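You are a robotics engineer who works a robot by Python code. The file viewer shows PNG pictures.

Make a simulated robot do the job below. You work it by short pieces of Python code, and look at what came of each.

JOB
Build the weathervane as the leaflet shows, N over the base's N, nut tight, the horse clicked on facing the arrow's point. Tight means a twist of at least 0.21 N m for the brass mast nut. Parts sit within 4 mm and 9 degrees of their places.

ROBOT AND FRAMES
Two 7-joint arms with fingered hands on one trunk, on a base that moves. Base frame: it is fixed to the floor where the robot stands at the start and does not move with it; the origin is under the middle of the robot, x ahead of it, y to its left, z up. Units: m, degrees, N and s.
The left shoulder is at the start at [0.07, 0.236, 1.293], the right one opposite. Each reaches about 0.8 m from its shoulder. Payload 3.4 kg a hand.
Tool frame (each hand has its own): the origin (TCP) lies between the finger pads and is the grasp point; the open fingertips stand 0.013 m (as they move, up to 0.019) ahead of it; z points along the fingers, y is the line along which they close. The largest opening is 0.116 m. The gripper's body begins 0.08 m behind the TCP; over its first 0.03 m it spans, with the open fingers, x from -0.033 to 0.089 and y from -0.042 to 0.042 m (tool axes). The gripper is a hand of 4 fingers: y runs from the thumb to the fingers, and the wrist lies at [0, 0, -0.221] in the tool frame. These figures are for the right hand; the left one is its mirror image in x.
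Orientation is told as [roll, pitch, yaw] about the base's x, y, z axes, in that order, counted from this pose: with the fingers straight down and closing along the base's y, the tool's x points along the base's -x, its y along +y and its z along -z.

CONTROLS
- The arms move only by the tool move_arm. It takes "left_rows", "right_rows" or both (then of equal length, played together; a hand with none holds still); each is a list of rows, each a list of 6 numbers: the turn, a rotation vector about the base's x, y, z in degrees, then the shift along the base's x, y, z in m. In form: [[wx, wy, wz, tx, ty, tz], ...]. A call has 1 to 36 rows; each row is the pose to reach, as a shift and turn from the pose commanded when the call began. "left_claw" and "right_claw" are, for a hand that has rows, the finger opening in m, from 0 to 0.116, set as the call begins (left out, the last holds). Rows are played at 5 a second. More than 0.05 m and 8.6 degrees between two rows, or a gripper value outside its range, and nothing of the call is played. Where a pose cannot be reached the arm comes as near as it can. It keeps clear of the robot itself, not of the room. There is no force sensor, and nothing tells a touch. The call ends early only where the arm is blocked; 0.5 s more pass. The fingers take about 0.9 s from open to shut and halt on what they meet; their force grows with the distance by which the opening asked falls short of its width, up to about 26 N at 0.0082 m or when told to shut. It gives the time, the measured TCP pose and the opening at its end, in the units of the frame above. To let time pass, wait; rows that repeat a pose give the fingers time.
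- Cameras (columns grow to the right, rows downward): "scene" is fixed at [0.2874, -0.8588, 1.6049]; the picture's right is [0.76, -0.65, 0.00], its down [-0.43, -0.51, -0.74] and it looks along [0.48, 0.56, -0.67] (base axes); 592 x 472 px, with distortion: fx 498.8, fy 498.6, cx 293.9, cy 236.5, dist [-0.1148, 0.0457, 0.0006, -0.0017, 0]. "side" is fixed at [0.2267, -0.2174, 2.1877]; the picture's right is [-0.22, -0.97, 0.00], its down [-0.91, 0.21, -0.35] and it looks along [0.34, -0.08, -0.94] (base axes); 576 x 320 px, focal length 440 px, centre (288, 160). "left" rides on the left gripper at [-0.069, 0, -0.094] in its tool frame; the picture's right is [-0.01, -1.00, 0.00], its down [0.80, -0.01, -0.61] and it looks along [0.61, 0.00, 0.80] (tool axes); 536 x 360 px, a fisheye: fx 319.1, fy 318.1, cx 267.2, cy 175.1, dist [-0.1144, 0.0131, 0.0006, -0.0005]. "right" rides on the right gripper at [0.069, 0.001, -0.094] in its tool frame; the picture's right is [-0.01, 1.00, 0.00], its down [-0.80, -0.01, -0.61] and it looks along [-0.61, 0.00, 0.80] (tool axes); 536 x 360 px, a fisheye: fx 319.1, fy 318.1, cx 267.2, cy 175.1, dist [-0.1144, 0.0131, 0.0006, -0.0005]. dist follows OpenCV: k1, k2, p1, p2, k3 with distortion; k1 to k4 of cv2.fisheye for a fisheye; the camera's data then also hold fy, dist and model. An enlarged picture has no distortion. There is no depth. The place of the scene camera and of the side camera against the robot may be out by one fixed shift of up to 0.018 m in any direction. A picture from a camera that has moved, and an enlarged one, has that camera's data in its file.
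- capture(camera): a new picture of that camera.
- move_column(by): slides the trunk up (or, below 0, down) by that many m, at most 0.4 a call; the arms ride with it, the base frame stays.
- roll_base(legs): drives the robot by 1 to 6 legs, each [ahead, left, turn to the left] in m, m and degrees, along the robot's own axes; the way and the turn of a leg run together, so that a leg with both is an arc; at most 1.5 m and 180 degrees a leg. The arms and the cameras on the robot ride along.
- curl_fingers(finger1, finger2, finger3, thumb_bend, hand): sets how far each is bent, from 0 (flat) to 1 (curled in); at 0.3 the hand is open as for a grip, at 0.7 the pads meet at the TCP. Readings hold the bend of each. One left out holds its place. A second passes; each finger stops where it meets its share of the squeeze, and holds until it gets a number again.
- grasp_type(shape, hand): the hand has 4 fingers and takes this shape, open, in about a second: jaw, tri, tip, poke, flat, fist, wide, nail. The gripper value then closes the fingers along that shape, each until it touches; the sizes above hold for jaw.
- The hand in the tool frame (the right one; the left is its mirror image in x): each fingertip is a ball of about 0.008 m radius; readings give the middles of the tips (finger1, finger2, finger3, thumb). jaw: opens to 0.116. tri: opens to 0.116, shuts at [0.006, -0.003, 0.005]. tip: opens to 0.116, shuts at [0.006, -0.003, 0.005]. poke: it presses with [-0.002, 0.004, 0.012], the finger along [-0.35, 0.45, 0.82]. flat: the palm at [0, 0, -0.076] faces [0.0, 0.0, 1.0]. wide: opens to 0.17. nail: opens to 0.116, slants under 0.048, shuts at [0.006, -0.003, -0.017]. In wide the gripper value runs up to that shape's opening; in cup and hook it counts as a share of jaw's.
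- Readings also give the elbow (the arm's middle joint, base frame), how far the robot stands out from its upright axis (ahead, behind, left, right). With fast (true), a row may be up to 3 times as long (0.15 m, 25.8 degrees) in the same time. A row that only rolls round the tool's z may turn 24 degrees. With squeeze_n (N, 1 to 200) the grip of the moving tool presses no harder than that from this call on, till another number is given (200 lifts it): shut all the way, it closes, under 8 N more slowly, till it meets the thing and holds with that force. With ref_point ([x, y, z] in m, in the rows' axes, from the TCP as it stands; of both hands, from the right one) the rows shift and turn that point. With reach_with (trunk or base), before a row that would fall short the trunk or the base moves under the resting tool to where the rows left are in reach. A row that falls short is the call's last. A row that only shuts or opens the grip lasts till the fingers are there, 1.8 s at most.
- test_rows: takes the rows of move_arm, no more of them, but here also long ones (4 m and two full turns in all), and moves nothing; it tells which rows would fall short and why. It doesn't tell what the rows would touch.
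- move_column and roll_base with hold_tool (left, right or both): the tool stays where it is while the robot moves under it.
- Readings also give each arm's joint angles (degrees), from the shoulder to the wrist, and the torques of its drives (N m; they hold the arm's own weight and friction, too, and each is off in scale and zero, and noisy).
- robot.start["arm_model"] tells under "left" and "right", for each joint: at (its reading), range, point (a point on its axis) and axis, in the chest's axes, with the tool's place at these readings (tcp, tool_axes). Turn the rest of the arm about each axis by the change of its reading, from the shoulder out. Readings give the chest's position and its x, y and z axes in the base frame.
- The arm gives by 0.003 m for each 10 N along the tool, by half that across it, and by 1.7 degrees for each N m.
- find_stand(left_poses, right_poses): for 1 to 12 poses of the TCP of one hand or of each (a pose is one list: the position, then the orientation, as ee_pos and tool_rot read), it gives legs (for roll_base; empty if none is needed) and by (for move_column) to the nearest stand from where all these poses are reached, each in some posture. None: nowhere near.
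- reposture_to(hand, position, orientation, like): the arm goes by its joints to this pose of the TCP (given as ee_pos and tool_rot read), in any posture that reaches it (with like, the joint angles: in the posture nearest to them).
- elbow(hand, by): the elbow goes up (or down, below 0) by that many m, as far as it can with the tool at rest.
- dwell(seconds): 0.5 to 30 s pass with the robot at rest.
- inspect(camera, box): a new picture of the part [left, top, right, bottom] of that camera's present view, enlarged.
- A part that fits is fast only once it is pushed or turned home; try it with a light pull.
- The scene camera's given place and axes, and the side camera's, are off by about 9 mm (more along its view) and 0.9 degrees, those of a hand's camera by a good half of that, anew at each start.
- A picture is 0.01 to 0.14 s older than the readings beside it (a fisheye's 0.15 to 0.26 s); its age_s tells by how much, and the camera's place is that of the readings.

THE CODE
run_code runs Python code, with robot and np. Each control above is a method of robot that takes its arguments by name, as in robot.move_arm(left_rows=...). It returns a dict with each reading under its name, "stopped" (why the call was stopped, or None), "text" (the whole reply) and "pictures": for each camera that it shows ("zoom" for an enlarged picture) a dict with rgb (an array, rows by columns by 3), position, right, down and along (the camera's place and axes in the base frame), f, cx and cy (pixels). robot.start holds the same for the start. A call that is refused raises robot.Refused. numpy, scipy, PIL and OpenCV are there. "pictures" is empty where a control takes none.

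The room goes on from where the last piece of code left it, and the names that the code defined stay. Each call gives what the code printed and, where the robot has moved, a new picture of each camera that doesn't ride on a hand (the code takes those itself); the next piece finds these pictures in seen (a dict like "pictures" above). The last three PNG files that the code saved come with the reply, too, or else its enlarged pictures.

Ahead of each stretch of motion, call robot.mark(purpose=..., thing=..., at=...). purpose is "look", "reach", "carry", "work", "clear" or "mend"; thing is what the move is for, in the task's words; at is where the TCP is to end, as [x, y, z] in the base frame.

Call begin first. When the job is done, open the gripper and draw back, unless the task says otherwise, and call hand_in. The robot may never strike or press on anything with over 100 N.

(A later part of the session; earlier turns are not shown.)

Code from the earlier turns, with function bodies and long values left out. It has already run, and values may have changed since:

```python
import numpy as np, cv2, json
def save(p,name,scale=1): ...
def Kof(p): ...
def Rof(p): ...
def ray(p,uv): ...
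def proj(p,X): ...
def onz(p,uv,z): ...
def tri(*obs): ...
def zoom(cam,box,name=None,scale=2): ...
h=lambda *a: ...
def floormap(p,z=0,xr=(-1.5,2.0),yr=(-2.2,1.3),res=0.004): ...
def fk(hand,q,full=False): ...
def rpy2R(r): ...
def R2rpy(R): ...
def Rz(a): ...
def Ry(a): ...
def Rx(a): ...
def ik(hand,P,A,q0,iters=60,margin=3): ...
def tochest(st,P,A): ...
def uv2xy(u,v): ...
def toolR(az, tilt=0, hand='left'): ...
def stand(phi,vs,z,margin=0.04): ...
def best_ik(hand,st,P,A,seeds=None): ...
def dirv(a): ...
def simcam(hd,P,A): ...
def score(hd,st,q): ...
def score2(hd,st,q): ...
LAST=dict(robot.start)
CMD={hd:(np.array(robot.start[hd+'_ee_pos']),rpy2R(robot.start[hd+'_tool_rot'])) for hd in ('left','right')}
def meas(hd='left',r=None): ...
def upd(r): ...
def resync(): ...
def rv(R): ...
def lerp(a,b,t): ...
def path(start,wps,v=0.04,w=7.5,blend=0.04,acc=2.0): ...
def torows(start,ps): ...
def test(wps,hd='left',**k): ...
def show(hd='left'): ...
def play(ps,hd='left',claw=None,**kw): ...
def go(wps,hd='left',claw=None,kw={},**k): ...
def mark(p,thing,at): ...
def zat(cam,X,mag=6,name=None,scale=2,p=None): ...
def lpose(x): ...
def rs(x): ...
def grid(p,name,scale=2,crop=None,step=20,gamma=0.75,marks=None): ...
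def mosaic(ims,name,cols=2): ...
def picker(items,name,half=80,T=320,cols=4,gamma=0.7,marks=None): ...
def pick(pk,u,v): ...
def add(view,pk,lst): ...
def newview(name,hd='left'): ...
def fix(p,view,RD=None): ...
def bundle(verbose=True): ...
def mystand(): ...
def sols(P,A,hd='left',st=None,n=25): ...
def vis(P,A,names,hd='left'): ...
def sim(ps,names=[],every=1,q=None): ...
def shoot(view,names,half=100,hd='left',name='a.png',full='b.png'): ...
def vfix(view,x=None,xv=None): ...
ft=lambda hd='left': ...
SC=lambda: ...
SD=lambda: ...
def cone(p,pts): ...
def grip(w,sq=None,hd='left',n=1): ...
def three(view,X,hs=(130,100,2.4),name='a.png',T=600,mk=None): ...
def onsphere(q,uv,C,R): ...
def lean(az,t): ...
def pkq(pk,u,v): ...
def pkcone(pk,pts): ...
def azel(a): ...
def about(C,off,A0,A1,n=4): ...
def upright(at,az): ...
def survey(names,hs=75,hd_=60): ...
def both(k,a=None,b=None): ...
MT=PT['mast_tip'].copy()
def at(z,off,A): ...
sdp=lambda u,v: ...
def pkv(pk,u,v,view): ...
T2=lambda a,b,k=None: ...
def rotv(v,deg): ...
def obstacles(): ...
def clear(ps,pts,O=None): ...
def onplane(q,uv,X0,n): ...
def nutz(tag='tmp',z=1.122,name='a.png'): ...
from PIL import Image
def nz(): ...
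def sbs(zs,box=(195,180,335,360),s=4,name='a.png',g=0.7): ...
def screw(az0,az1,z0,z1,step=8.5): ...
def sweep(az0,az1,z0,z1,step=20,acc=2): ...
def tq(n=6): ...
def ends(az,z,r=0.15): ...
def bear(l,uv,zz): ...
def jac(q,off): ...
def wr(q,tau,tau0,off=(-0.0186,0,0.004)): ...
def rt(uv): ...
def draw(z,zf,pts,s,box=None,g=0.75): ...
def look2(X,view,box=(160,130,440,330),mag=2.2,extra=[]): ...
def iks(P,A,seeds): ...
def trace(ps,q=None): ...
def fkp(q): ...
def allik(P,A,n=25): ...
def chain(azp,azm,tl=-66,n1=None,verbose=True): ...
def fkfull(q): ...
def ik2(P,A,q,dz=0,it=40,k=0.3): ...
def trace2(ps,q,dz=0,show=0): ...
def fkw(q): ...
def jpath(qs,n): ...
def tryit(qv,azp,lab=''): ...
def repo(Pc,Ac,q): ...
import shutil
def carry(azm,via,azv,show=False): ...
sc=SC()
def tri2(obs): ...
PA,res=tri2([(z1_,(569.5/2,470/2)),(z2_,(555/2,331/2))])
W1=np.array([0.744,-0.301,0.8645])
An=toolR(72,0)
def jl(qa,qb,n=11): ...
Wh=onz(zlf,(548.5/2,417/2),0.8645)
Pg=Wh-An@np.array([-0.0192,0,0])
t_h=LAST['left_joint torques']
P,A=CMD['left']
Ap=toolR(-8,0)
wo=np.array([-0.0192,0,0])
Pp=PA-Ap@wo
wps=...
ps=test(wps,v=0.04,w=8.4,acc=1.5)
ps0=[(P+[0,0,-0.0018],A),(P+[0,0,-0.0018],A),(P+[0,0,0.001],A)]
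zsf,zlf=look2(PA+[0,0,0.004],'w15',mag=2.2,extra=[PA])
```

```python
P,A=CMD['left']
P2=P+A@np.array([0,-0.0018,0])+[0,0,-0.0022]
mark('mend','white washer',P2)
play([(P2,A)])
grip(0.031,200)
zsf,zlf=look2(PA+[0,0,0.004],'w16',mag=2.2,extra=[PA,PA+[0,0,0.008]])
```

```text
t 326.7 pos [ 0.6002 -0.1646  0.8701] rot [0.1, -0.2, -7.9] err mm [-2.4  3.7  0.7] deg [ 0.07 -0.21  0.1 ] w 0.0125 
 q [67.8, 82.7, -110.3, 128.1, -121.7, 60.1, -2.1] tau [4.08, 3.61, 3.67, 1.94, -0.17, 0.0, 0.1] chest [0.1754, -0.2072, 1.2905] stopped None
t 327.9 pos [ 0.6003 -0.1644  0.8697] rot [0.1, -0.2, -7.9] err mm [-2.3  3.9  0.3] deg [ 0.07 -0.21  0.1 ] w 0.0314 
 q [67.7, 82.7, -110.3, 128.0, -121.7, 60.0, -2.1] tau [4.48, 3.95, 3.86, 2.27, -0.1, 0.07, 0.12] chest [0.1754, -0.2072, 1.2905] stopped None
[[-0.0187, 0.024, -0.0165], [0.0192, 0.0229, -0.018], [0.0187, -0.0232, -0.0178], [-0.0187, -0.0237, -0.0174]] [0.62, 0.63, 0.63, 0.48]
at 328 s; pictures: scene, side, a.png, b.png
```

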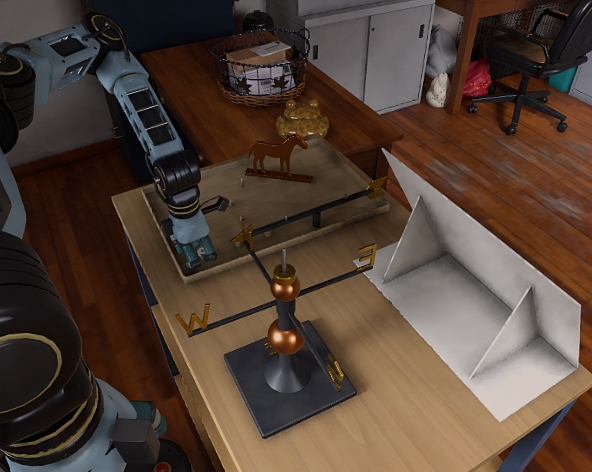

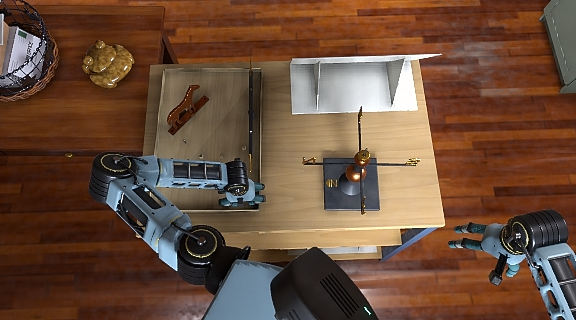

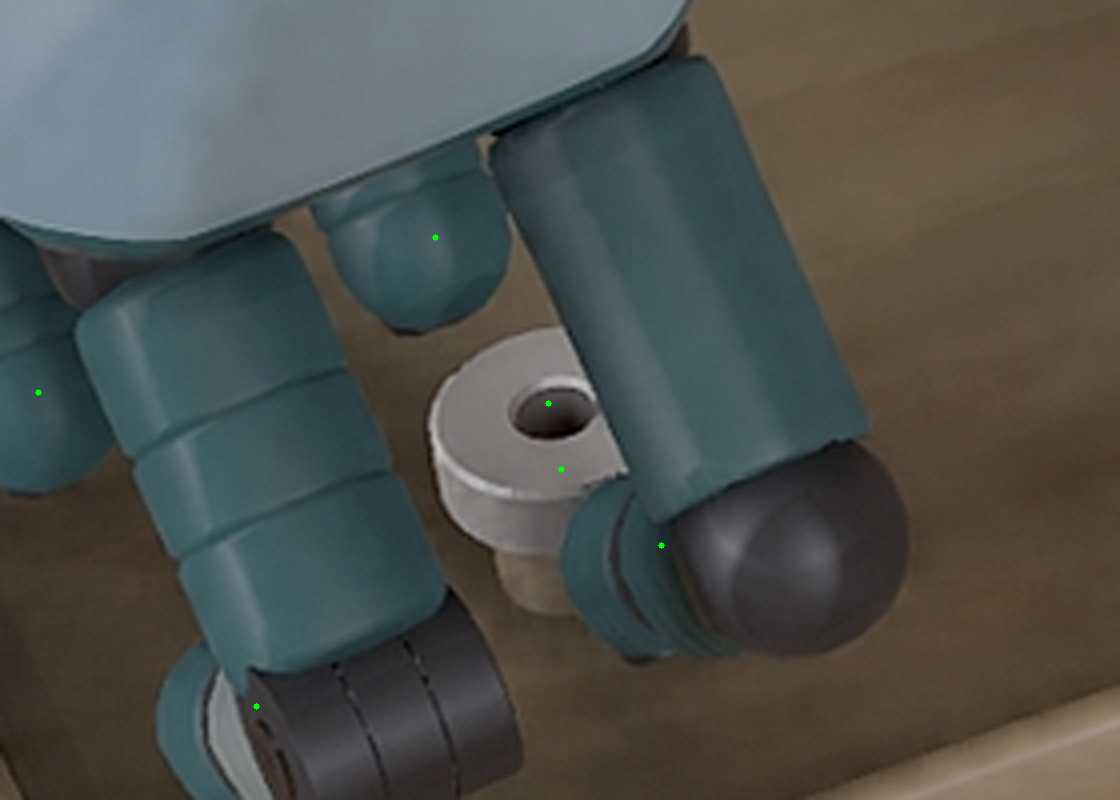

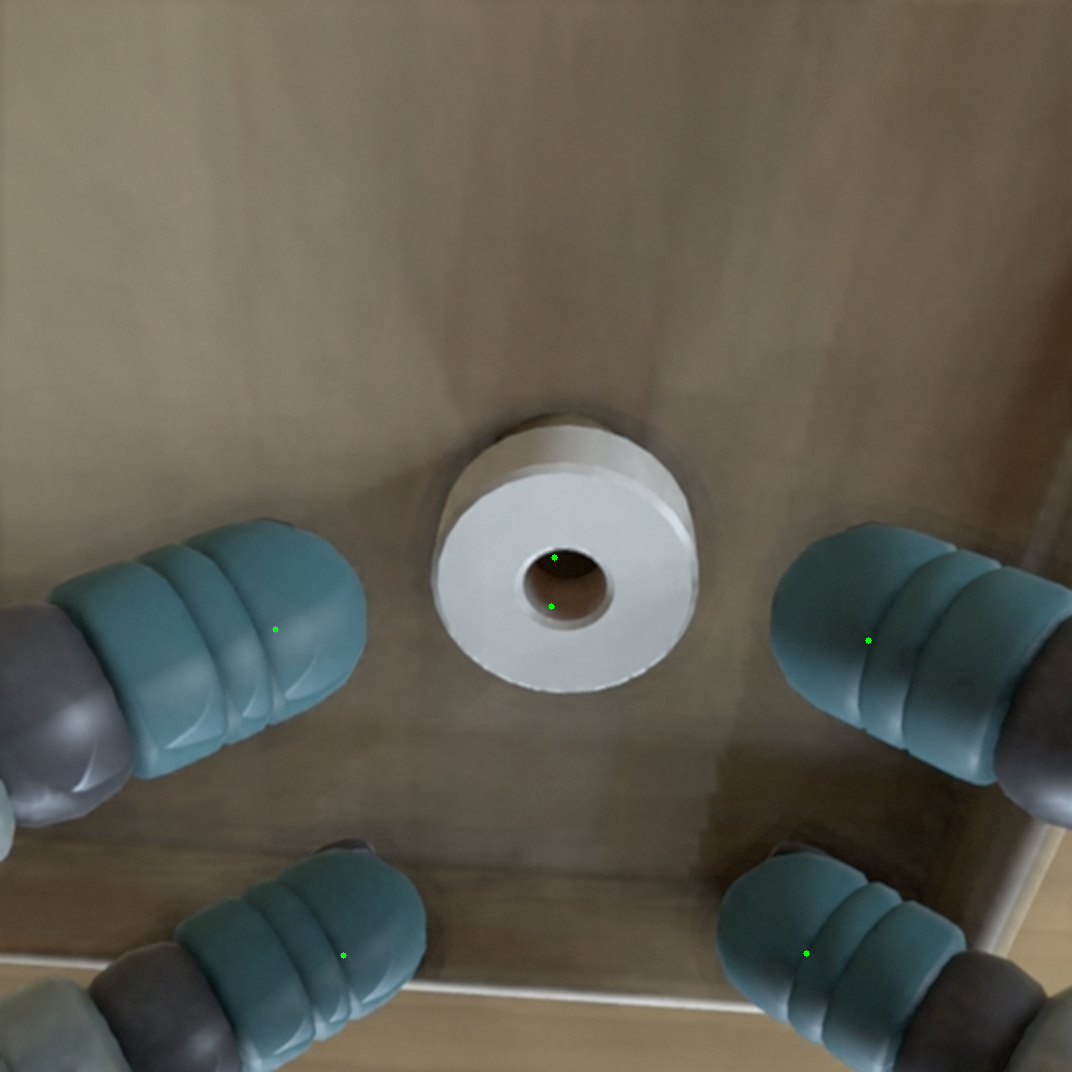

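```python
P,A=CMD['left']
P2=P+A@np.array([-0.0004,0,0]); P2[2]=0.8618
mark('mend','white washer',P2)
play([((P+P2)/2,A),(P2,A)])
zsf,zlf=look2(PA+[0,0,0.004],'w17',mag=2.2,extra=[PA,PA+[0,0,0.008]])
```

```text
t 328.7 pos [ 0.6002 -0.1658  0.8614] rot [0.1, 0.0, -7.7] err mm [-2.8  2.5 -0.4] deg [ 0.1  -0.01  0.3 ] w 0.0315 
 q [66.9, 81.6, -110.6, 126.6, -122.3, 59.0, -1.7] tau [4.16, 3.57, 3.68, 2.05, -0.17, 0.01, 0.15] chest [0.1755, -0.2073, 1.2905] stopped None
at 329 s; pictures: scene, side, a.png, b.png
```

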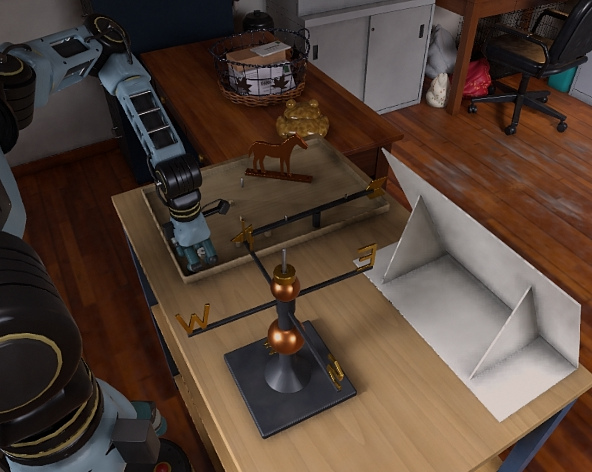

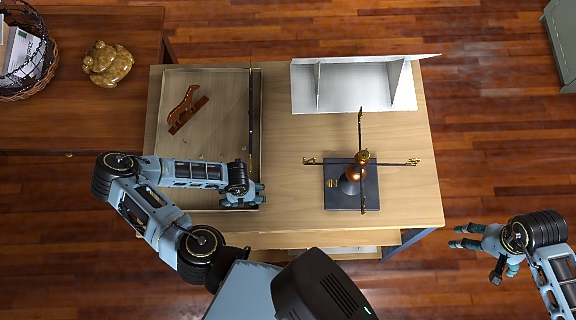

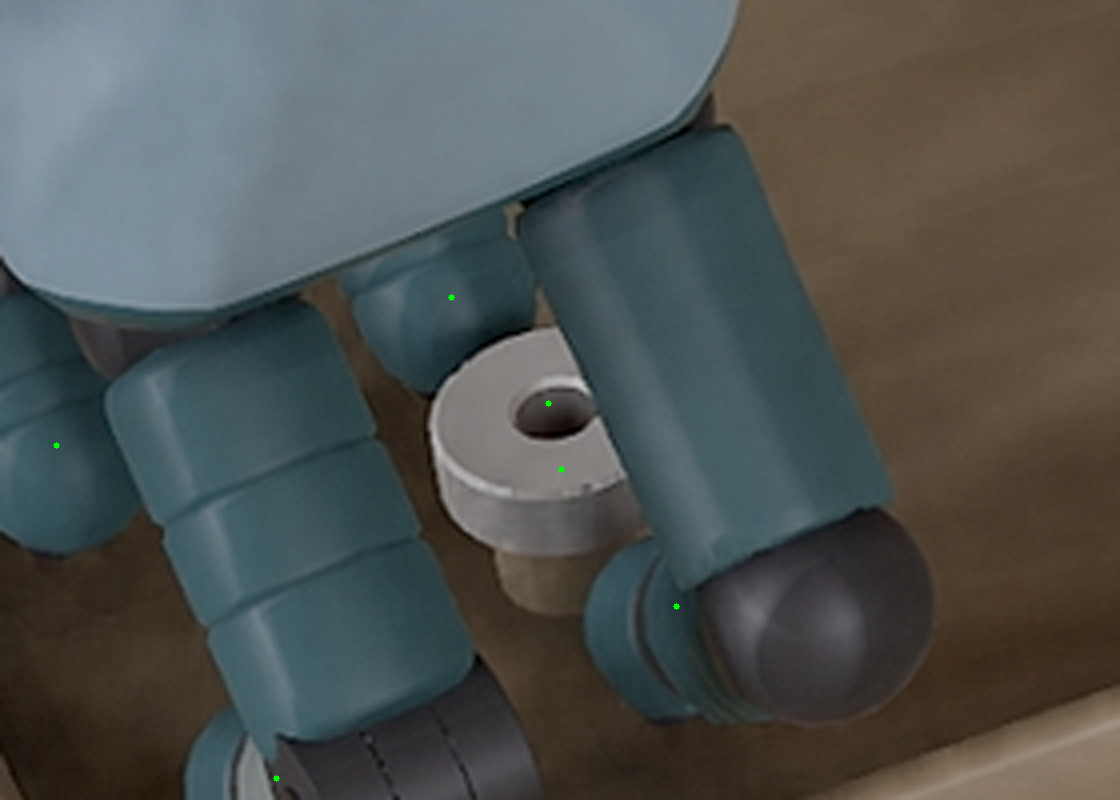

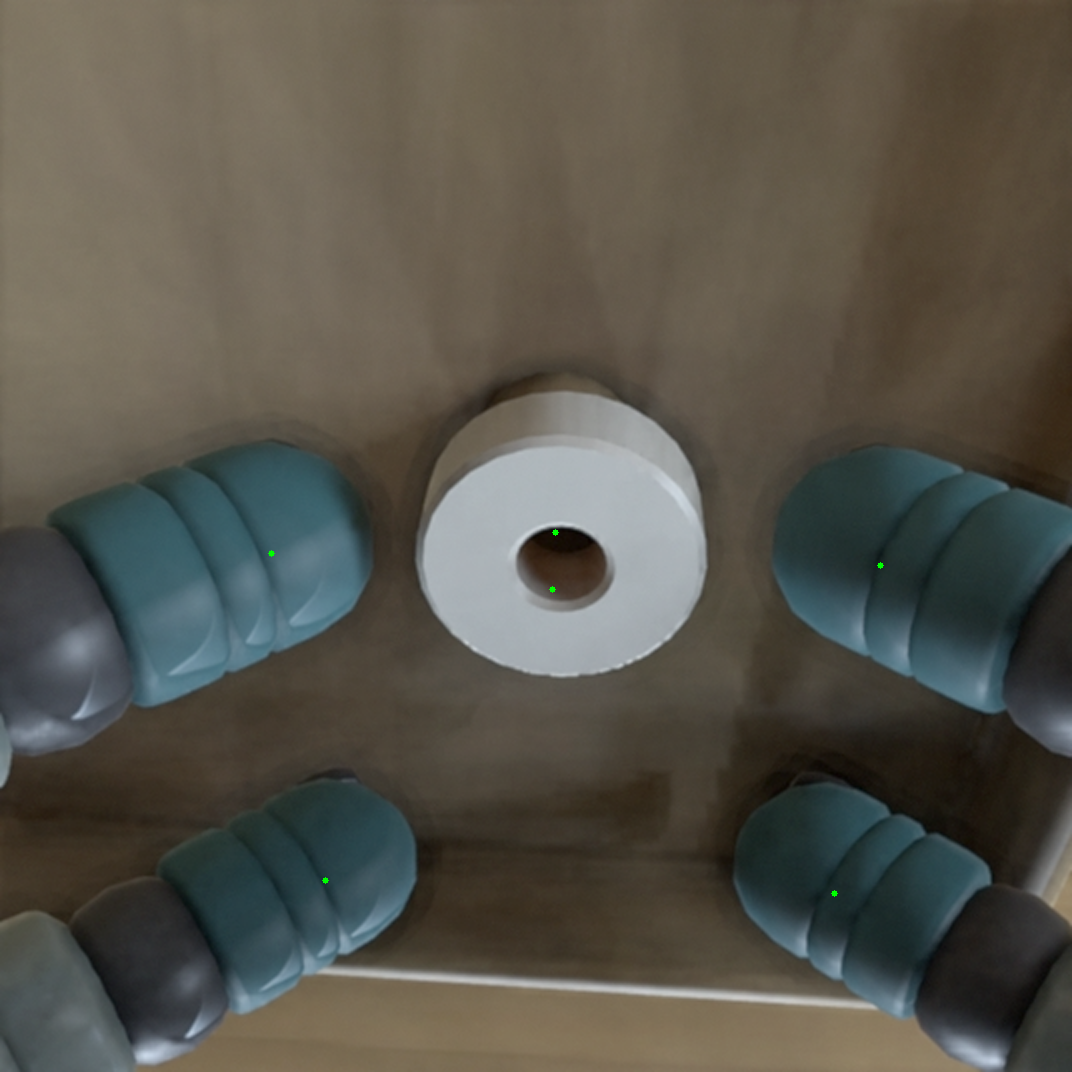

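```python
grip(0.0,2.2)
print(LAST['left_fingertips'])
zsf,zlf=look2(PA+[0,0,0.004],'w18',mag=2.2); shutil.copy('b.png','c.png')
P,A=CMD['left']
wb=np.array([-0.0195,0.0005,-0.0135])
Am=toolR(-129,0); Ph=at(1.1587+0.007,wb,Am)
wps=[(P+[0,0,0.07],A,0.025,0.03),(np.r_[0.64,-0.29,1.15],toolR(-70,0)),(Ph+[0,0,0.035],Am,0.04,0.015),(Ph,Am,0.015)]
ps=test(wps,v=0.045,w=8.4,acc=2.0)
print([np.round(p[0],3).tolist() for p in ps])
ok=abs(LAST['left_fingertips'][0][1]-LAST['left_fingertips'][3][1])>0.033
if ok:
    mark('carry','white washer',Ph)
    play(ps)
    print(LAST['left_fingertips'])
    P,A=CMD['left']
    zsf,zlf=look2(MT+[0,0,0.008],'w19',box=(156,138,436,338),mag=3,extra=[MT,P+A@wb,P+A@(wb-[0,0,0.008])])
```

```text
t 330.0 pos [ 0.6001 -0.1658  0.8613] rot [0.1, -0.1, -7.8] err mm [-2.9  2.5 -0.5] deg [ 0.09 -0.11  0.2 ] w 0.0123 
 q [66.9, 81.6, -110.6, 126.6, -122.4, 58.9, -1.6] tau [4.42, 3.82, 3.79, 2.25, -0.09, 0.06, 0.1] chest [0.1754, -0.2072, 1.2905] stopped None
[[-0.0185, 0.0178, -0.017], [0.019, 0.0077, -0.0171], [0.0185, -0.0083, -0.0174], [-0.0187, -0.0174, -0.0177]] [0.68, 0.75, 0.75, 0.48]
[[-0.0185, 0.0178, -0.017], [0.019, 0.0077, -0.0171], [0.0185, -0.0083, -0.0174], [-0.0187, -0.0174, -0.0177]]
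21 rows: every row is in reach
left fingertips at the last pose, as now bent (base frame): [[0.586, -0.512, 1.169], [0.602, -0.477, 1.169], [0.589, -0.467, 1.169], [0.559, -0.49, 1.169]]
[[0.603, -0.168, 0.868], [0.603, -0.168, 0.887], [0.603, -0.169, 0.912], [0.605, -0.176, 0.944], [0.61, -0.193, 0.975], [0.615, -0.209, 1.004], [0.62, -0.225, 1.033], [0.625, -0.241, 1.062], [0.63, -0.257, 1.092], [0.635, -0.274, 1.12], [0.636, -0.293, 1.142], [0.632, -0.318, 1.155], [0.625, -0.345, 1.16], [0.618, -0.373, 1.166], [0.61, -0.401, 1.171], [0.603, -0.429, 1.176], [0.596, -0.457, 1.181], [0.588, -0.485, 1.183], [0.587, -0.489, 1.167], [0.587, -0.489, 1.156], [0.587, -0.489, 1.152]]
t 335.2 pos [ 0.5836 -0.4878  1.1521] rot [0.0, 0.2, -129.0] err mm [-3.4  1.5 -0.1] deg [ 0.16 -0.13 -0.  ] w 0.0118 
 q [99.3, 22.5, -86.9, 85.3, -82.2, 97.4, -114.3] tau [12.73, 1.73, 6.13, -0.49, -0.02, 0.16, 0.06] chest [0.1751, -0.2089, 1.287] stopped None
[[-0.0195, 0.0169, -0.0163], [0.0188, 0.0073, -0.0185], [0.0192, -0.0069, -0.0179], [-0.0187, -0.0166, -0.0182]]
at 335 s; pictures: scene, side, c.png, a.png, b.png
```

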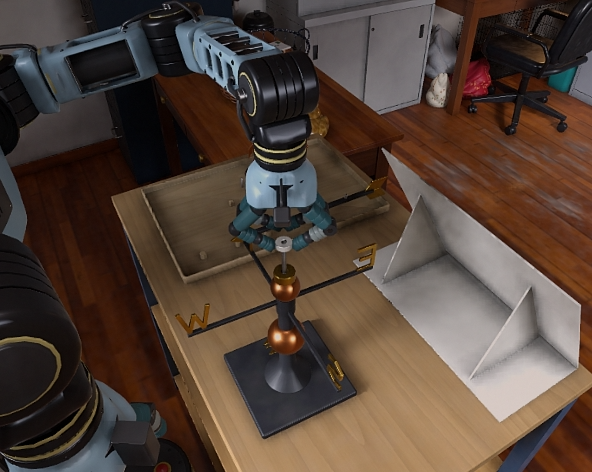

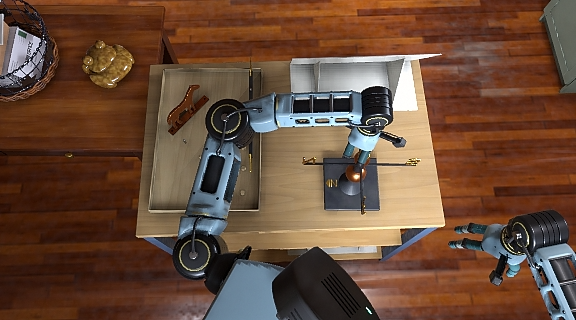

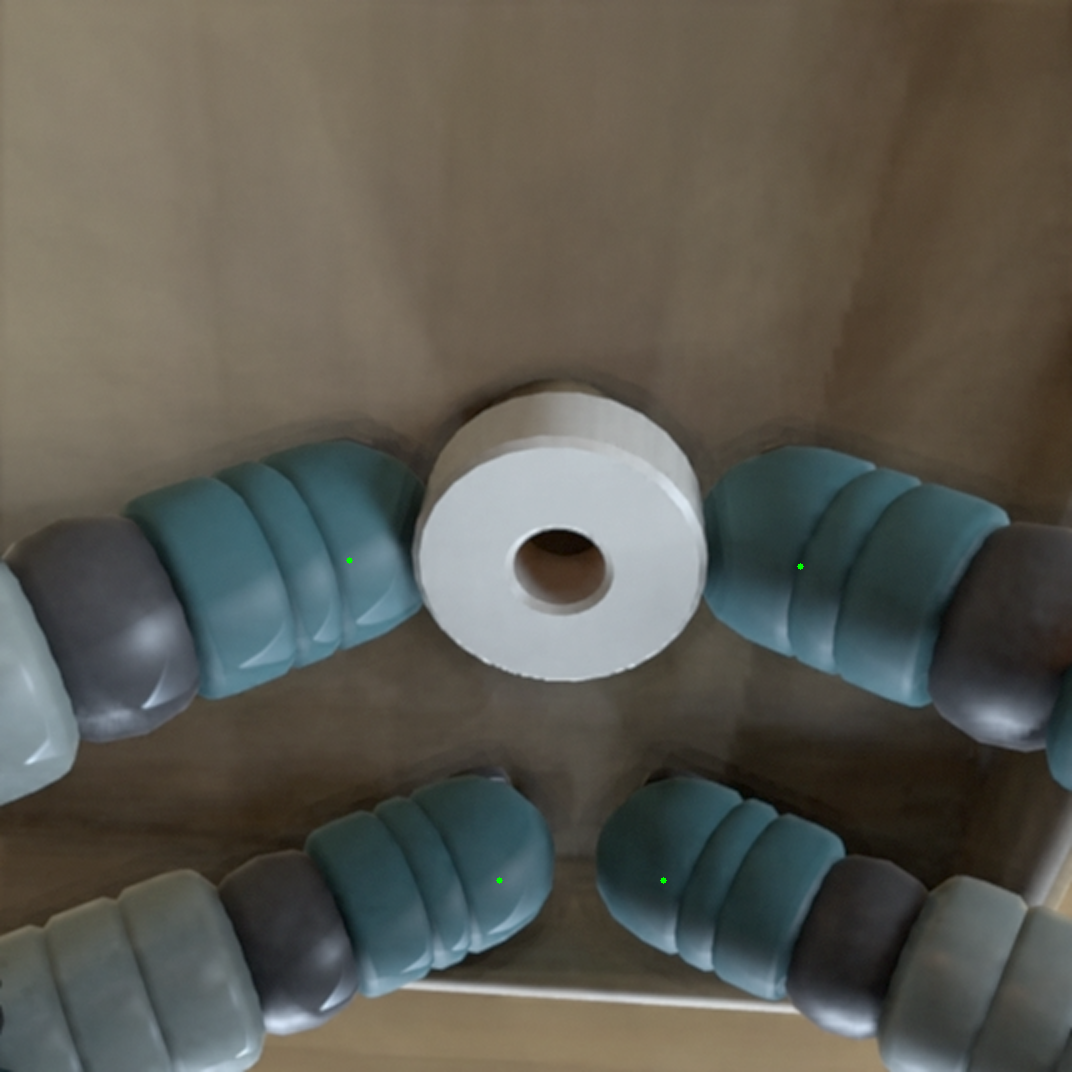

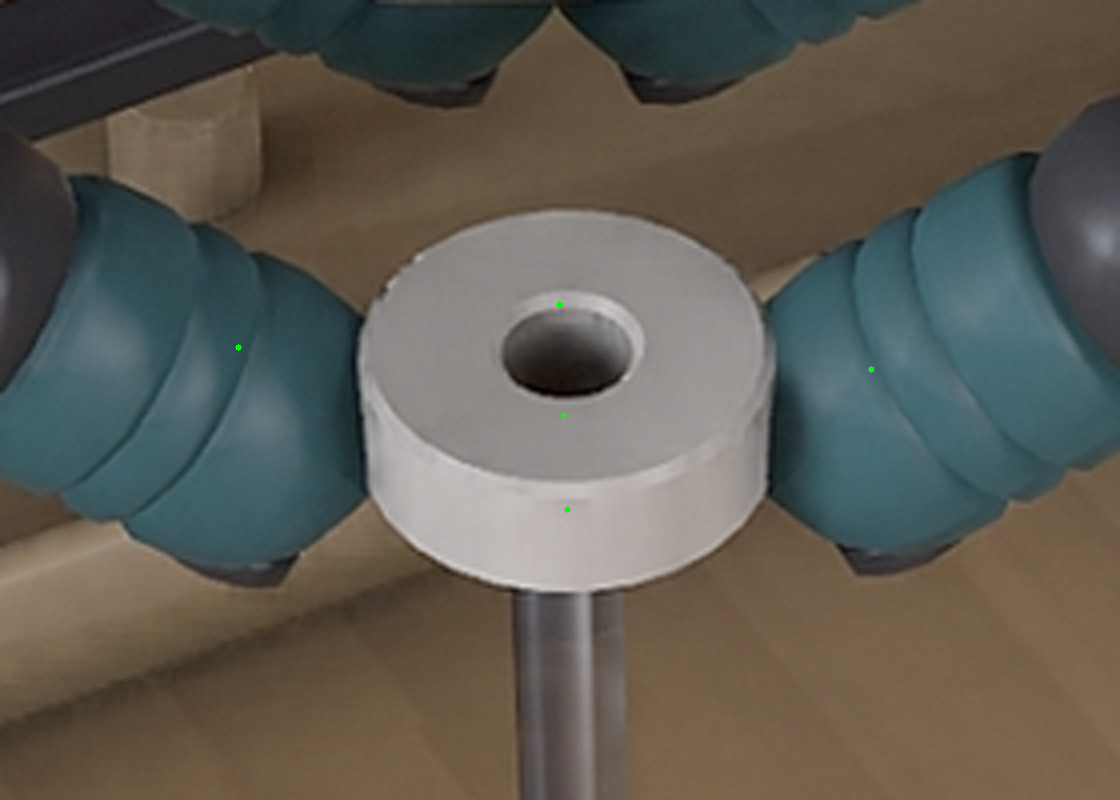

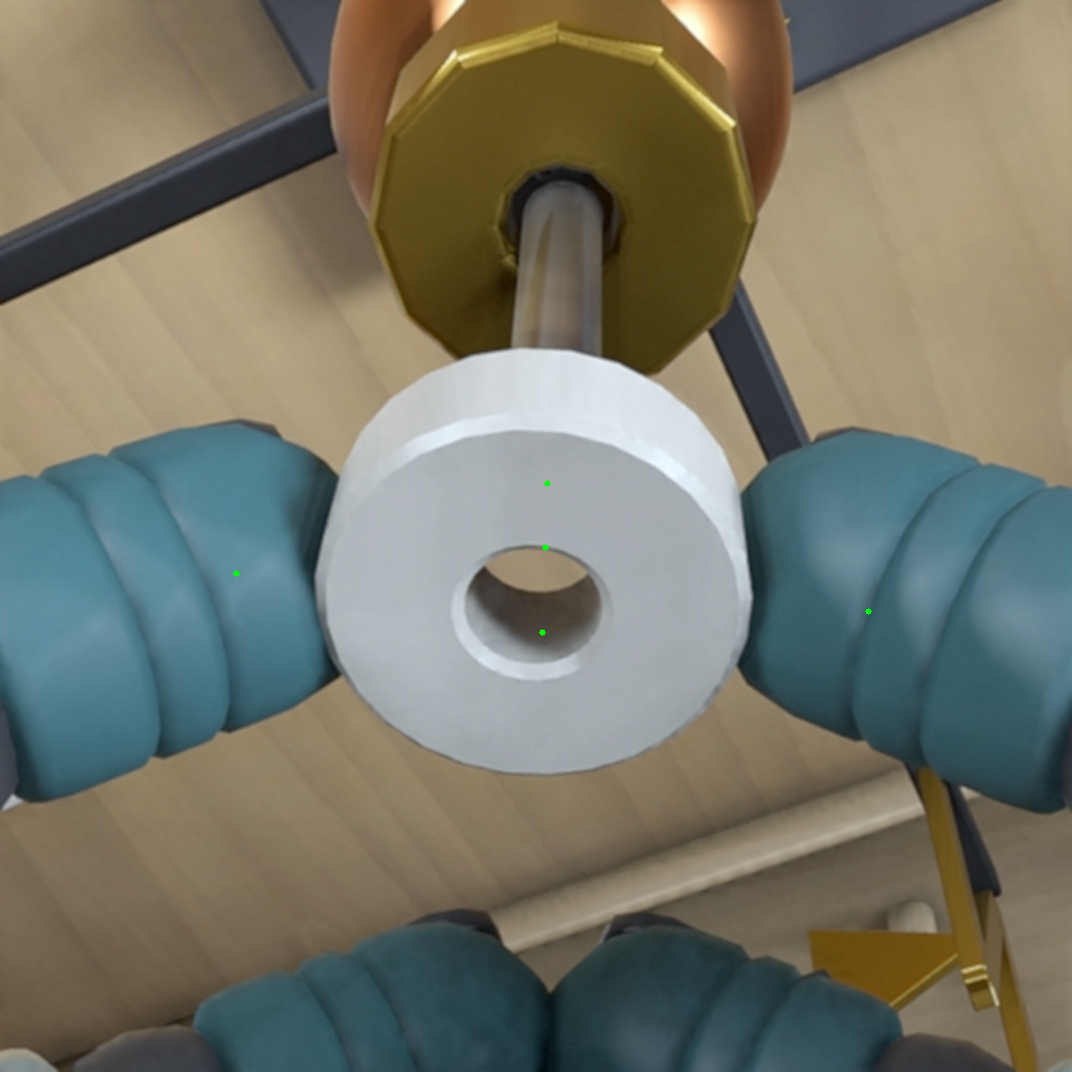

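```python
def px_s(u,v,box=(156,138),s=4): return ((u+0.5)/s-0.5+box[0],(v+0.5)/s-0.5+box[1])
def px_h(u,v,s=2): return ((u+0.5)/s-0.5,(v+0.5)/s-0.5)
# mast reference in the scene picture
tipS=onz(zsf,px_s(563,509),1.1587); print('tip (scene)',tipS)
# nut top in the hand picture
for z in (1.1158,1.1168,1.1178):
    c=[onz(zlf,px_h(*uv),z) for uv in [(556,33),(661,52),(733,127),(752,216),(372,216),(389,127),(456,55)]]
    c=np.array(c)[:,:2]; M=np.c_[2*c,np.ones(len(c))]; s=np.linalg.lstsq(M,(c**2).sum(1),rcond=None)[0]; print(z,s[:2],np.sqrt(s[2]+s[0]**2+s[1]**2), onz(zlf,px_h(559,226),z))
from scipy.optimize import least_squares
def circfit(p,uvs,z):
    c=np.array([onz(p,uv,z) for uv in uvs])[:,:2]; M=np.c_[2*c,np.ones(len(c))]; s=np.linalg.lstsq(M,(c**2).sum(1),rcond=None)[0]; return s[:2],np.sqrt(s[2]+s[0]**2+s[1]**2)
for z in (1.170,1.171,1.172,1.173,1.174):
    print(z,'hand',onz(zlf,px_h(531,612),z)[:2].round(4),'scene',onz(zsf,px_s(568,346),z)[:2].round(4),'dia',np.linalg.norm(onz(zlf,px_h(315,585),z-0.0008)-onz(zlf,px_h(751,595),z-0.0008)).round(4))
zn=fix(zat('scene',np.r_[MT[:2],1.135],6,p=sc),'scene'); Image.fromarray(draw(zn,zn,[np.r_[MT[:2],1.1168],MT],2.4,(150,40,450,400))).save('a.png')
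```

```text
tip (scene) [ 0.575  -0.5046  1.1587]
1.1158 [ 0.5759 -0.5033] 0.014911837331884054 [ 0.5762 -0.5032  1.1158]
1.1168 [ 0.5756 -0.5036] 0.014796895879976343 [ 0.576  -0.5036  1.1168]
1.1178 [ 0.5754 -0.5039] 0.014681954428085474 [ 0.5757 -0.5039  1.1178]
1.17 hand [ 0.5764 -0.5042] scene [ 0.5758 -0.5044] dia 0.0231
1.171 hand [ 0.576  -0.5047] scene [ 0.5752 -0.5053] dia 0.0228
1.172 hand [ 0.5755 -0.5052] scene [ 0.5745 -0.5061] dia 0.0225
1.173 hand [ 0.575  -0.5057] scene [ 0.5738 -0.507 ] dia 0.0222
1.174 hand [ 0.5746 -0.5063] scene [ 0.5732 -0.5078] dia 0.0219
at 335 s; pictures: a.png
```

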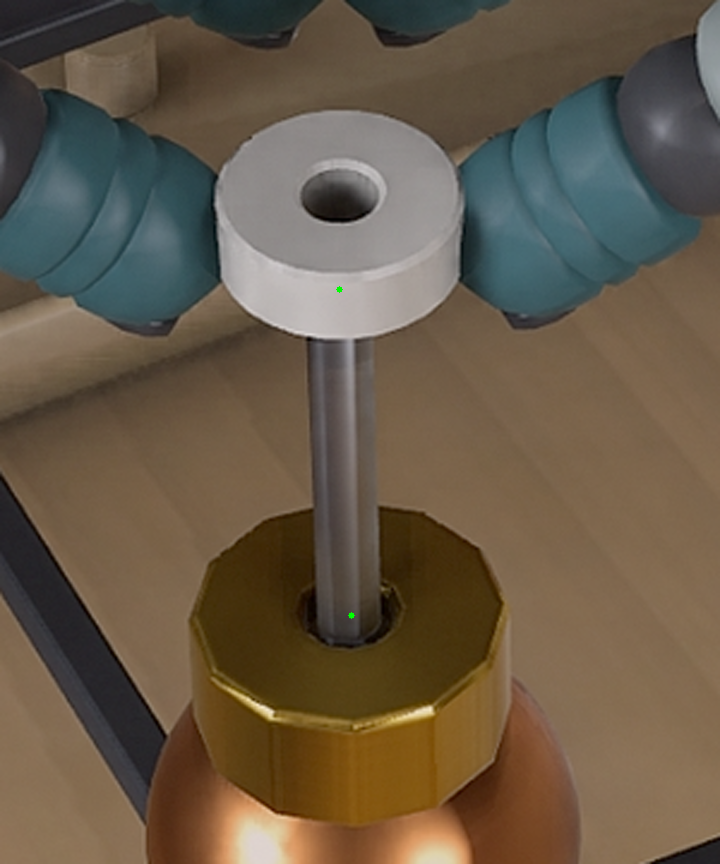

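```python
P,A=CMD['left']
P2=P+[0.0006,0.0017,-0.0040]
mark('carry','white washer',P2)
play([(P+[0.0006,0.0017,-0.0015],A),(P2,A)])
P,A=CMD['left']
zsf,zlf=look2(MT+[0,0,0.008],'w20',box=(156,138,436,338),mag=3,extra=[MT,P+A@wb,P+A@(wb-[0,0,0.008])])
```

```text
t 336.0 pos [ 0.5845 -0.4834  1.1481] rot [0.0, 0.2, -129.0] err mm [-3.1  4.2 -0.1] deg [ 0.16 -0.13 -0.  ] w 0.0118 
 q [99.0, 23.2, -87.1, 86.2, -82.5, 97.0, -114.2] tau [11.87, 1.74, 5.84, -0.13, -0.08, -0.01, 0.15] chest [0.1752, -0.2089, 1.287] stopped None
at 336 s; pictures: scene, side, a.png, b.png
```

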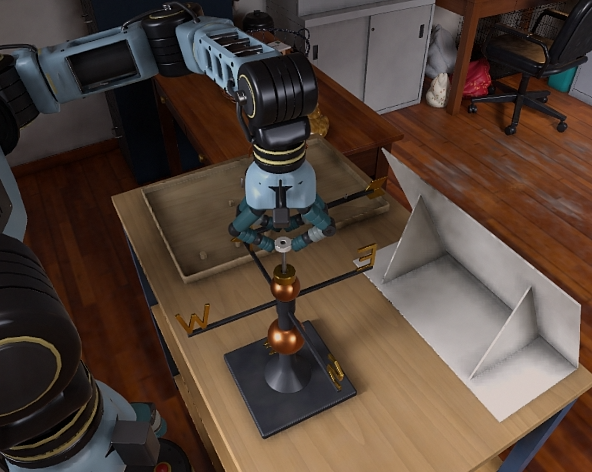

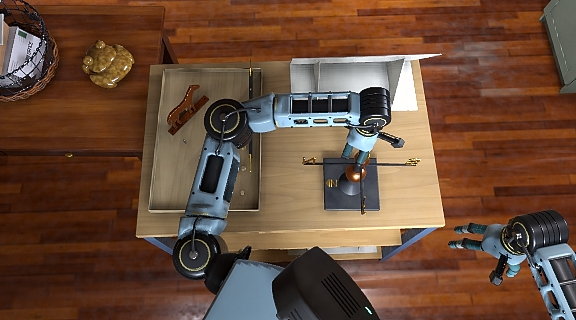

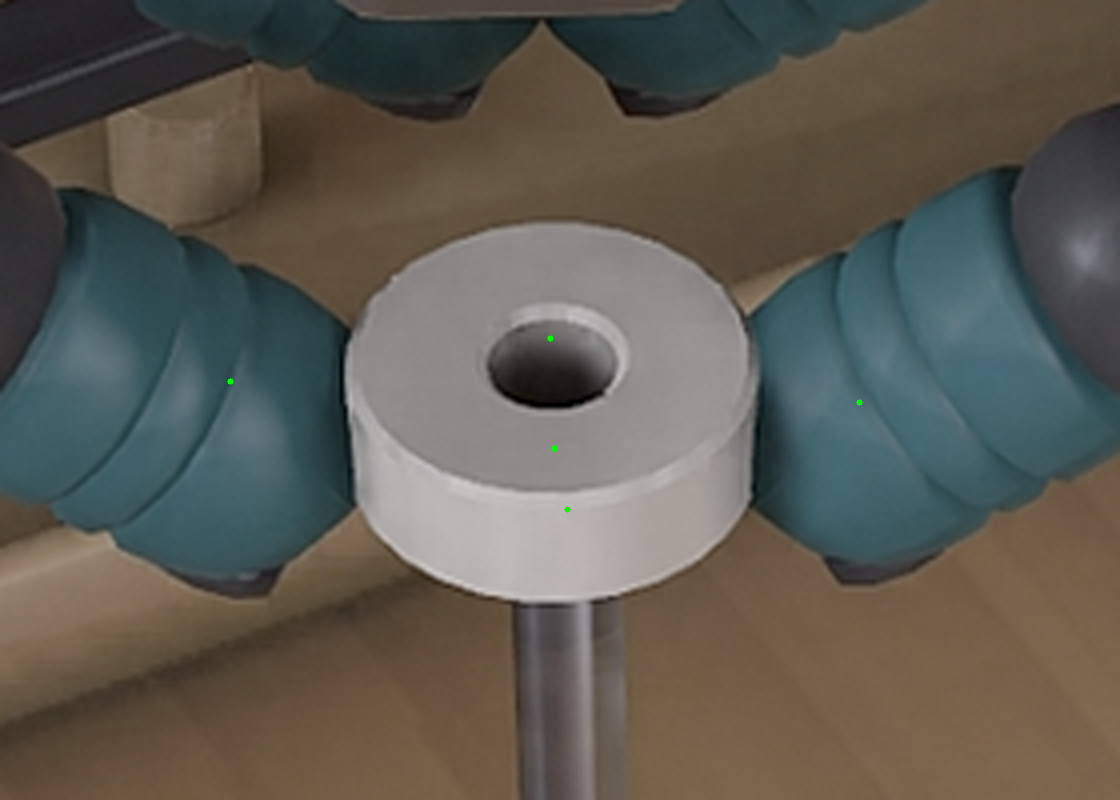

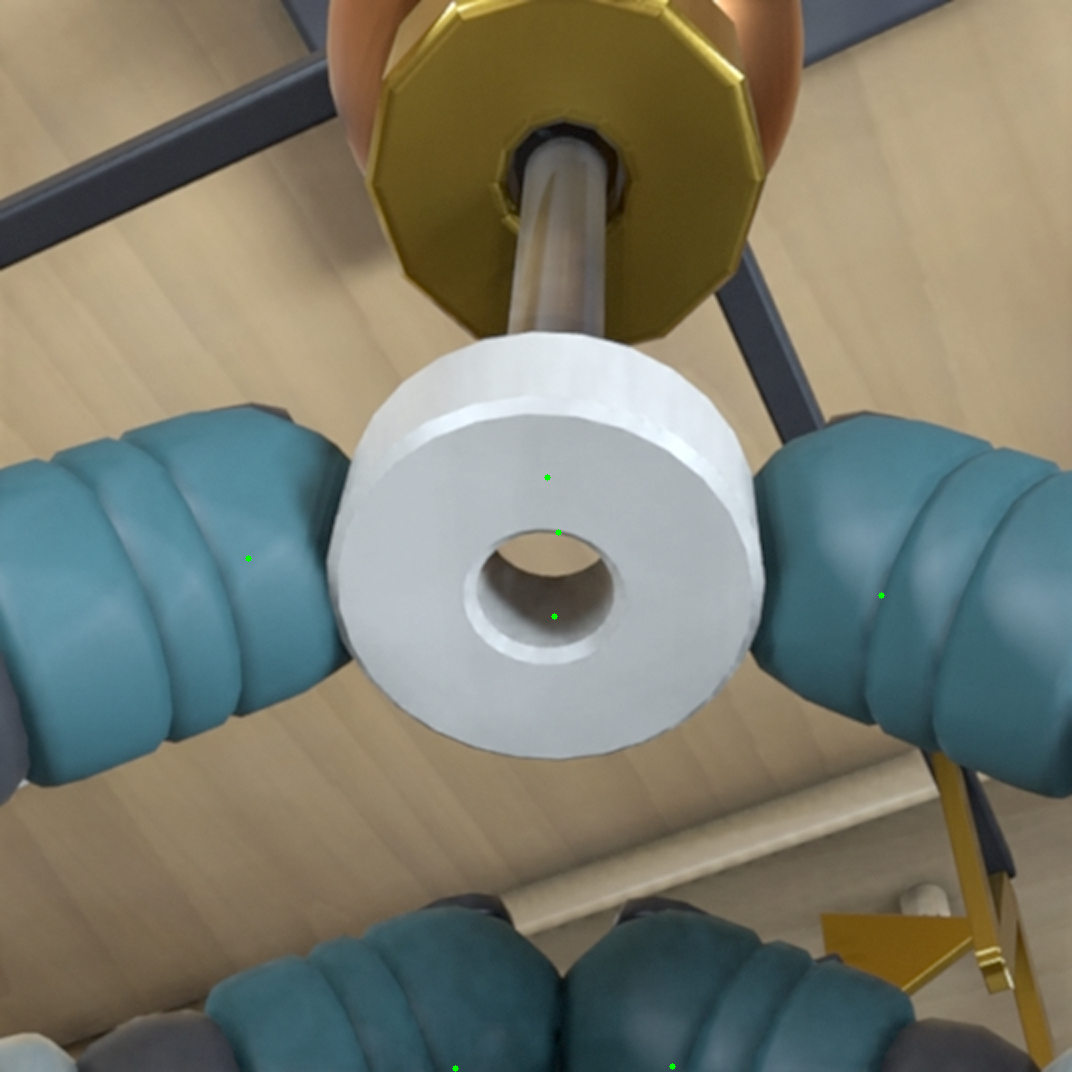

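```python
nc=onz(zlf,px_h(562,180),1.1168); nc2,_=circfit(zlf,[px_h(*uv) for uv in [(741,80),(762,177),(370,180),(386,80),(457,2),(667,2)]],1.1168); print(nc,nc2,_)
sh=np.array([0.5751,-0.5047])-0.5*(nc[:2]+nc2); print('shift',sh)
for z in (1.167,1.168,1.169,1.170,1.171):
    print(z,'hand',(onz(zlf,px_h(544,596),z)[:2]+sh).round(4),'scene',onz(zsf,px_s(554,357),z)[:2].round(4),'dia',np.linalg.norm(onz(zlf,px_h(328,570),z-0.0008)-onz(zlf,px_h(764,580),z-0.0008)).round(4),np.linalg.norm(onz(zsf,px_s(345,372),z-0.0008)-onz(zsf,px_s(760,360),z-0.0008)).round(4))
```

```text
[ 0.5746 -0.5053  1.1168] [ 0.5743 -0.5054] 0.014563527747187941
shift [0.0007 0.0006]
1.167 hand [ 0.5772 -0.5024] scene [ 0.5767 -0.5021] dia 0.0228 0.0222
1.168 hand [ 0.5767 -0.5029] scene [ 0.576  -0.5029] dia 0.0225 0.0221
1.169 hand [ 0.5763 -0.5034] scene [ 0.5754 -0.5038] dia 0.0222 0.022
1.17 hand [ 0.5758 -0.5039] scene [ 0.5747 -0.5046] dia 0.0219 0.022
1.171 hand [ 0.5753 -0.5045] scene [ 0.574  -0.5055] dia 0.0216 0.0219
at 336 s; pictures: none, as the robot has not moved
```

```python
P,A=CMD['left']
d=np.array([-0.0003,-0.0004,0])
mark('carry','white washer',P+d+[0,0,-0.0075])
play([(P+d+[0,0,-z],A) for z in (0.002,0.004,0.006,0.0075)])
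P,A=CMD['left']
zsf,zlf=look2(MT+[0,0,0.004],'w21',box=(156,138,436,338),mag=3,extra=[MT])
```

```text
t 337.2 pos [ 0.5847 -0.4847  1.1395] rot [0.0, 0.3, -129.0] err mm [-2.6  3.3 -1.2] deg [ 0.23 -0.19 -0.  ] w 0.0118 
 q [98.3, 23.3, -87.4, 86.5, -83.0, 96.4, -114.1] tau [11.85, 1.69, 5.78, -0.28, -0.11, 0.0, 0.14] chest [0.1751, -0.209, 1.287] stopped None
at 337 s; pictures: scene, side, a.png, b.png
```

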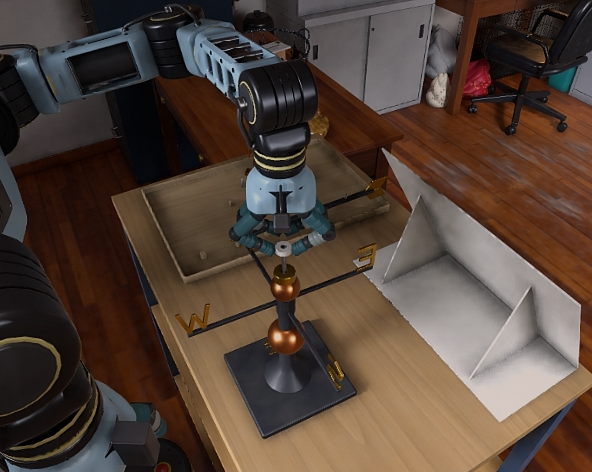

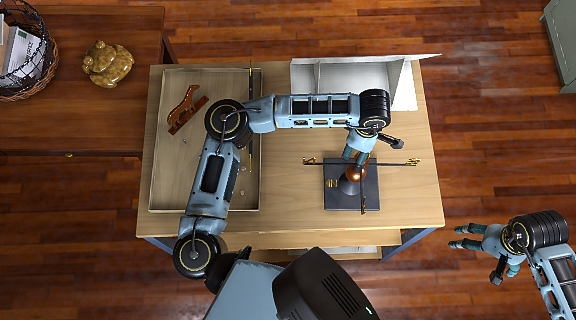

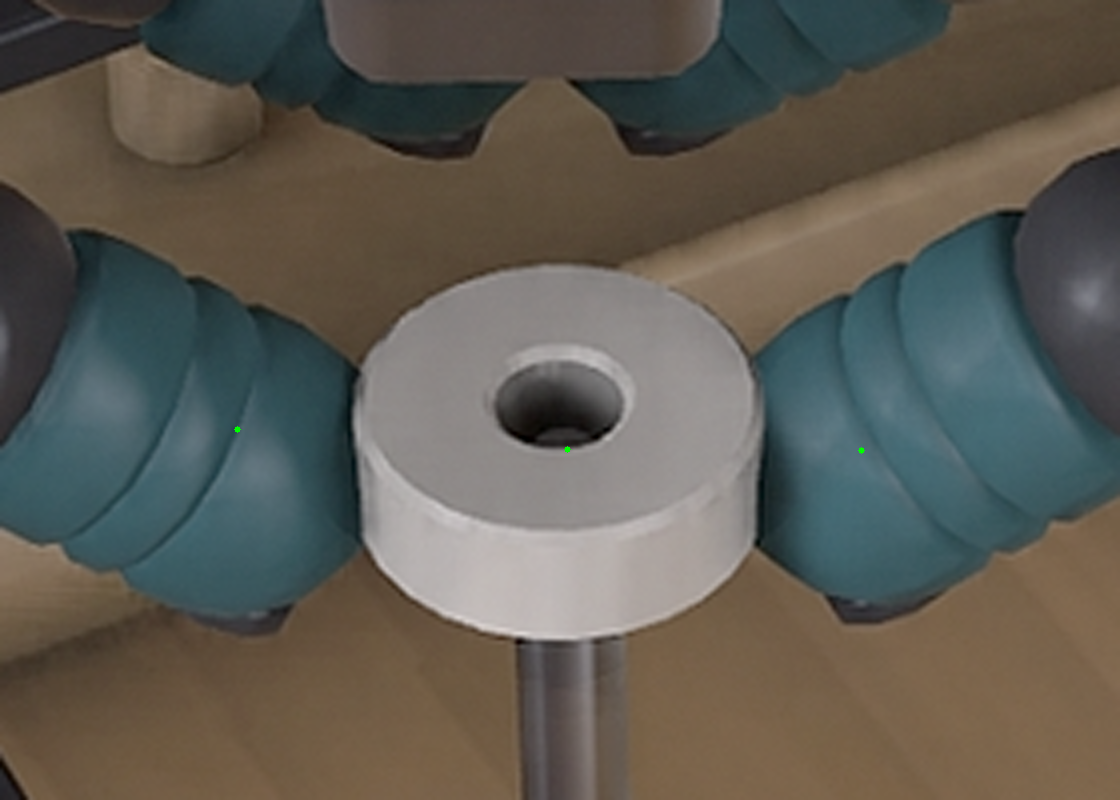

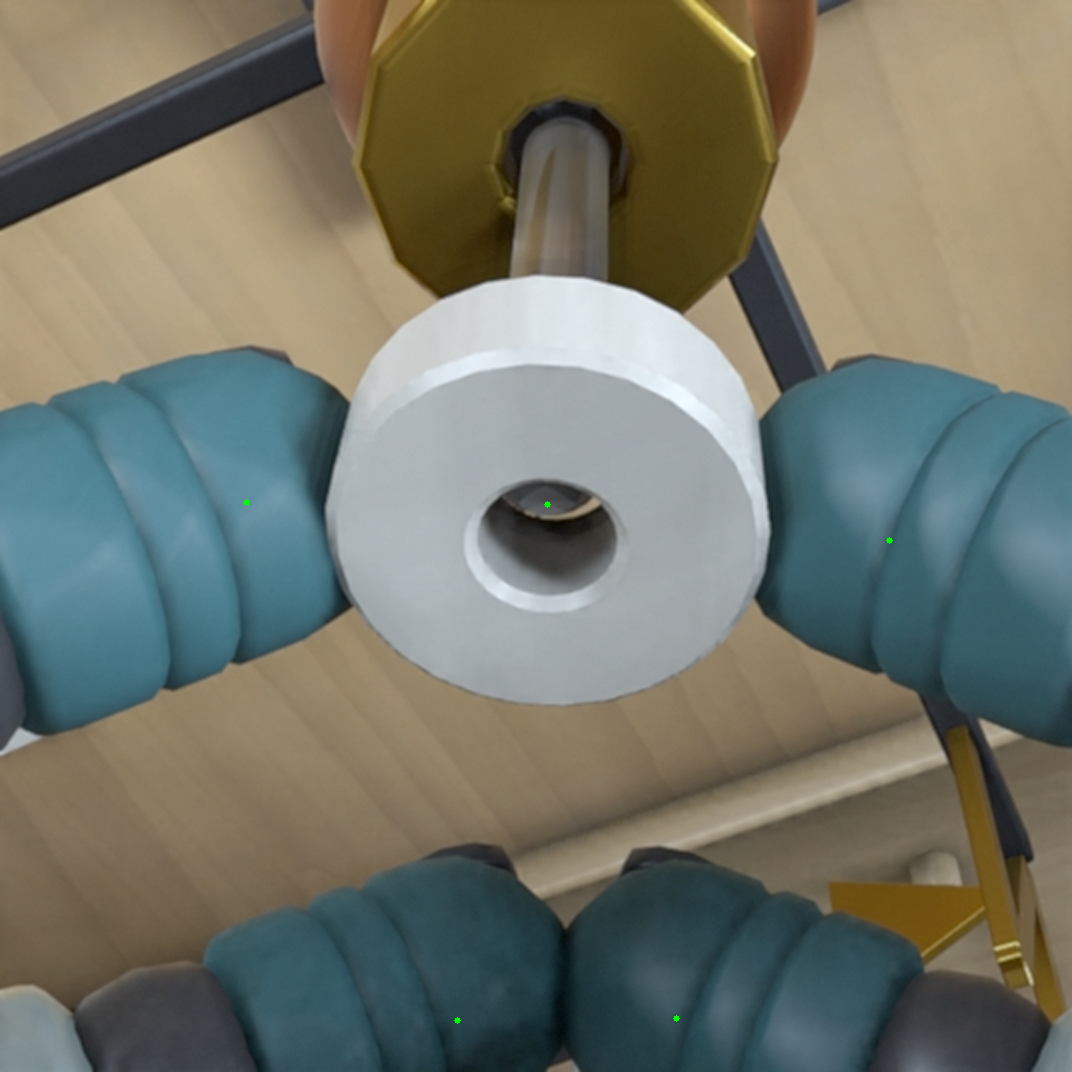

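```python
P,A=CMD['left']
mark('carry','white washer',P+[0,0,-0.027])
play([(P+[0,0,-z],A) for z in (0.004,0.010,0.017,0.023,0.027)])
zsf,zlf=look2(np.r_[MT[:2],1.13],'w22',box=(156,118,436,358),mag=3); shutil.copy('a.png','c.png')
print(LAST['left_fingertips'])
mark('clear','white washer',CMD['left'][0])
upd(robot.grasp_type(shape='jaw',hand='left'))
zsf,zlf=look2(np.r_[MT[:2],1.13],'w23',box=(156,118,436,358),mag=3,extra=[np.r_[MT[:2],1.1248]])
```

```text
t 338.6 pos [ 0.5833 -0.4852  1.1142] rot [0.0, 0.2, -129.0] err mm [-4.   2.8  0.5] deg [ 0.16 -0.13 -0.  ] w 0.0118 
 q [95.8, 23.7, -88.9, 87.6, -85.1, 93.7, -113.8] tau [11.87, 1.69, 5.97, -0.11, -0.12, 0.0, 0.14] chest [0.1752, -0.2089, 1.287] stopped None
[[-0.0195, 0.0169, -0.0163], [0.0188, 0.0073, -0.0185], [0.0192, -0.0069, -0.0179], [-0.0187, -0.0166, -0.0182]]
at 339 s; pictures: scene, side, c.png, a.png, b.png
```

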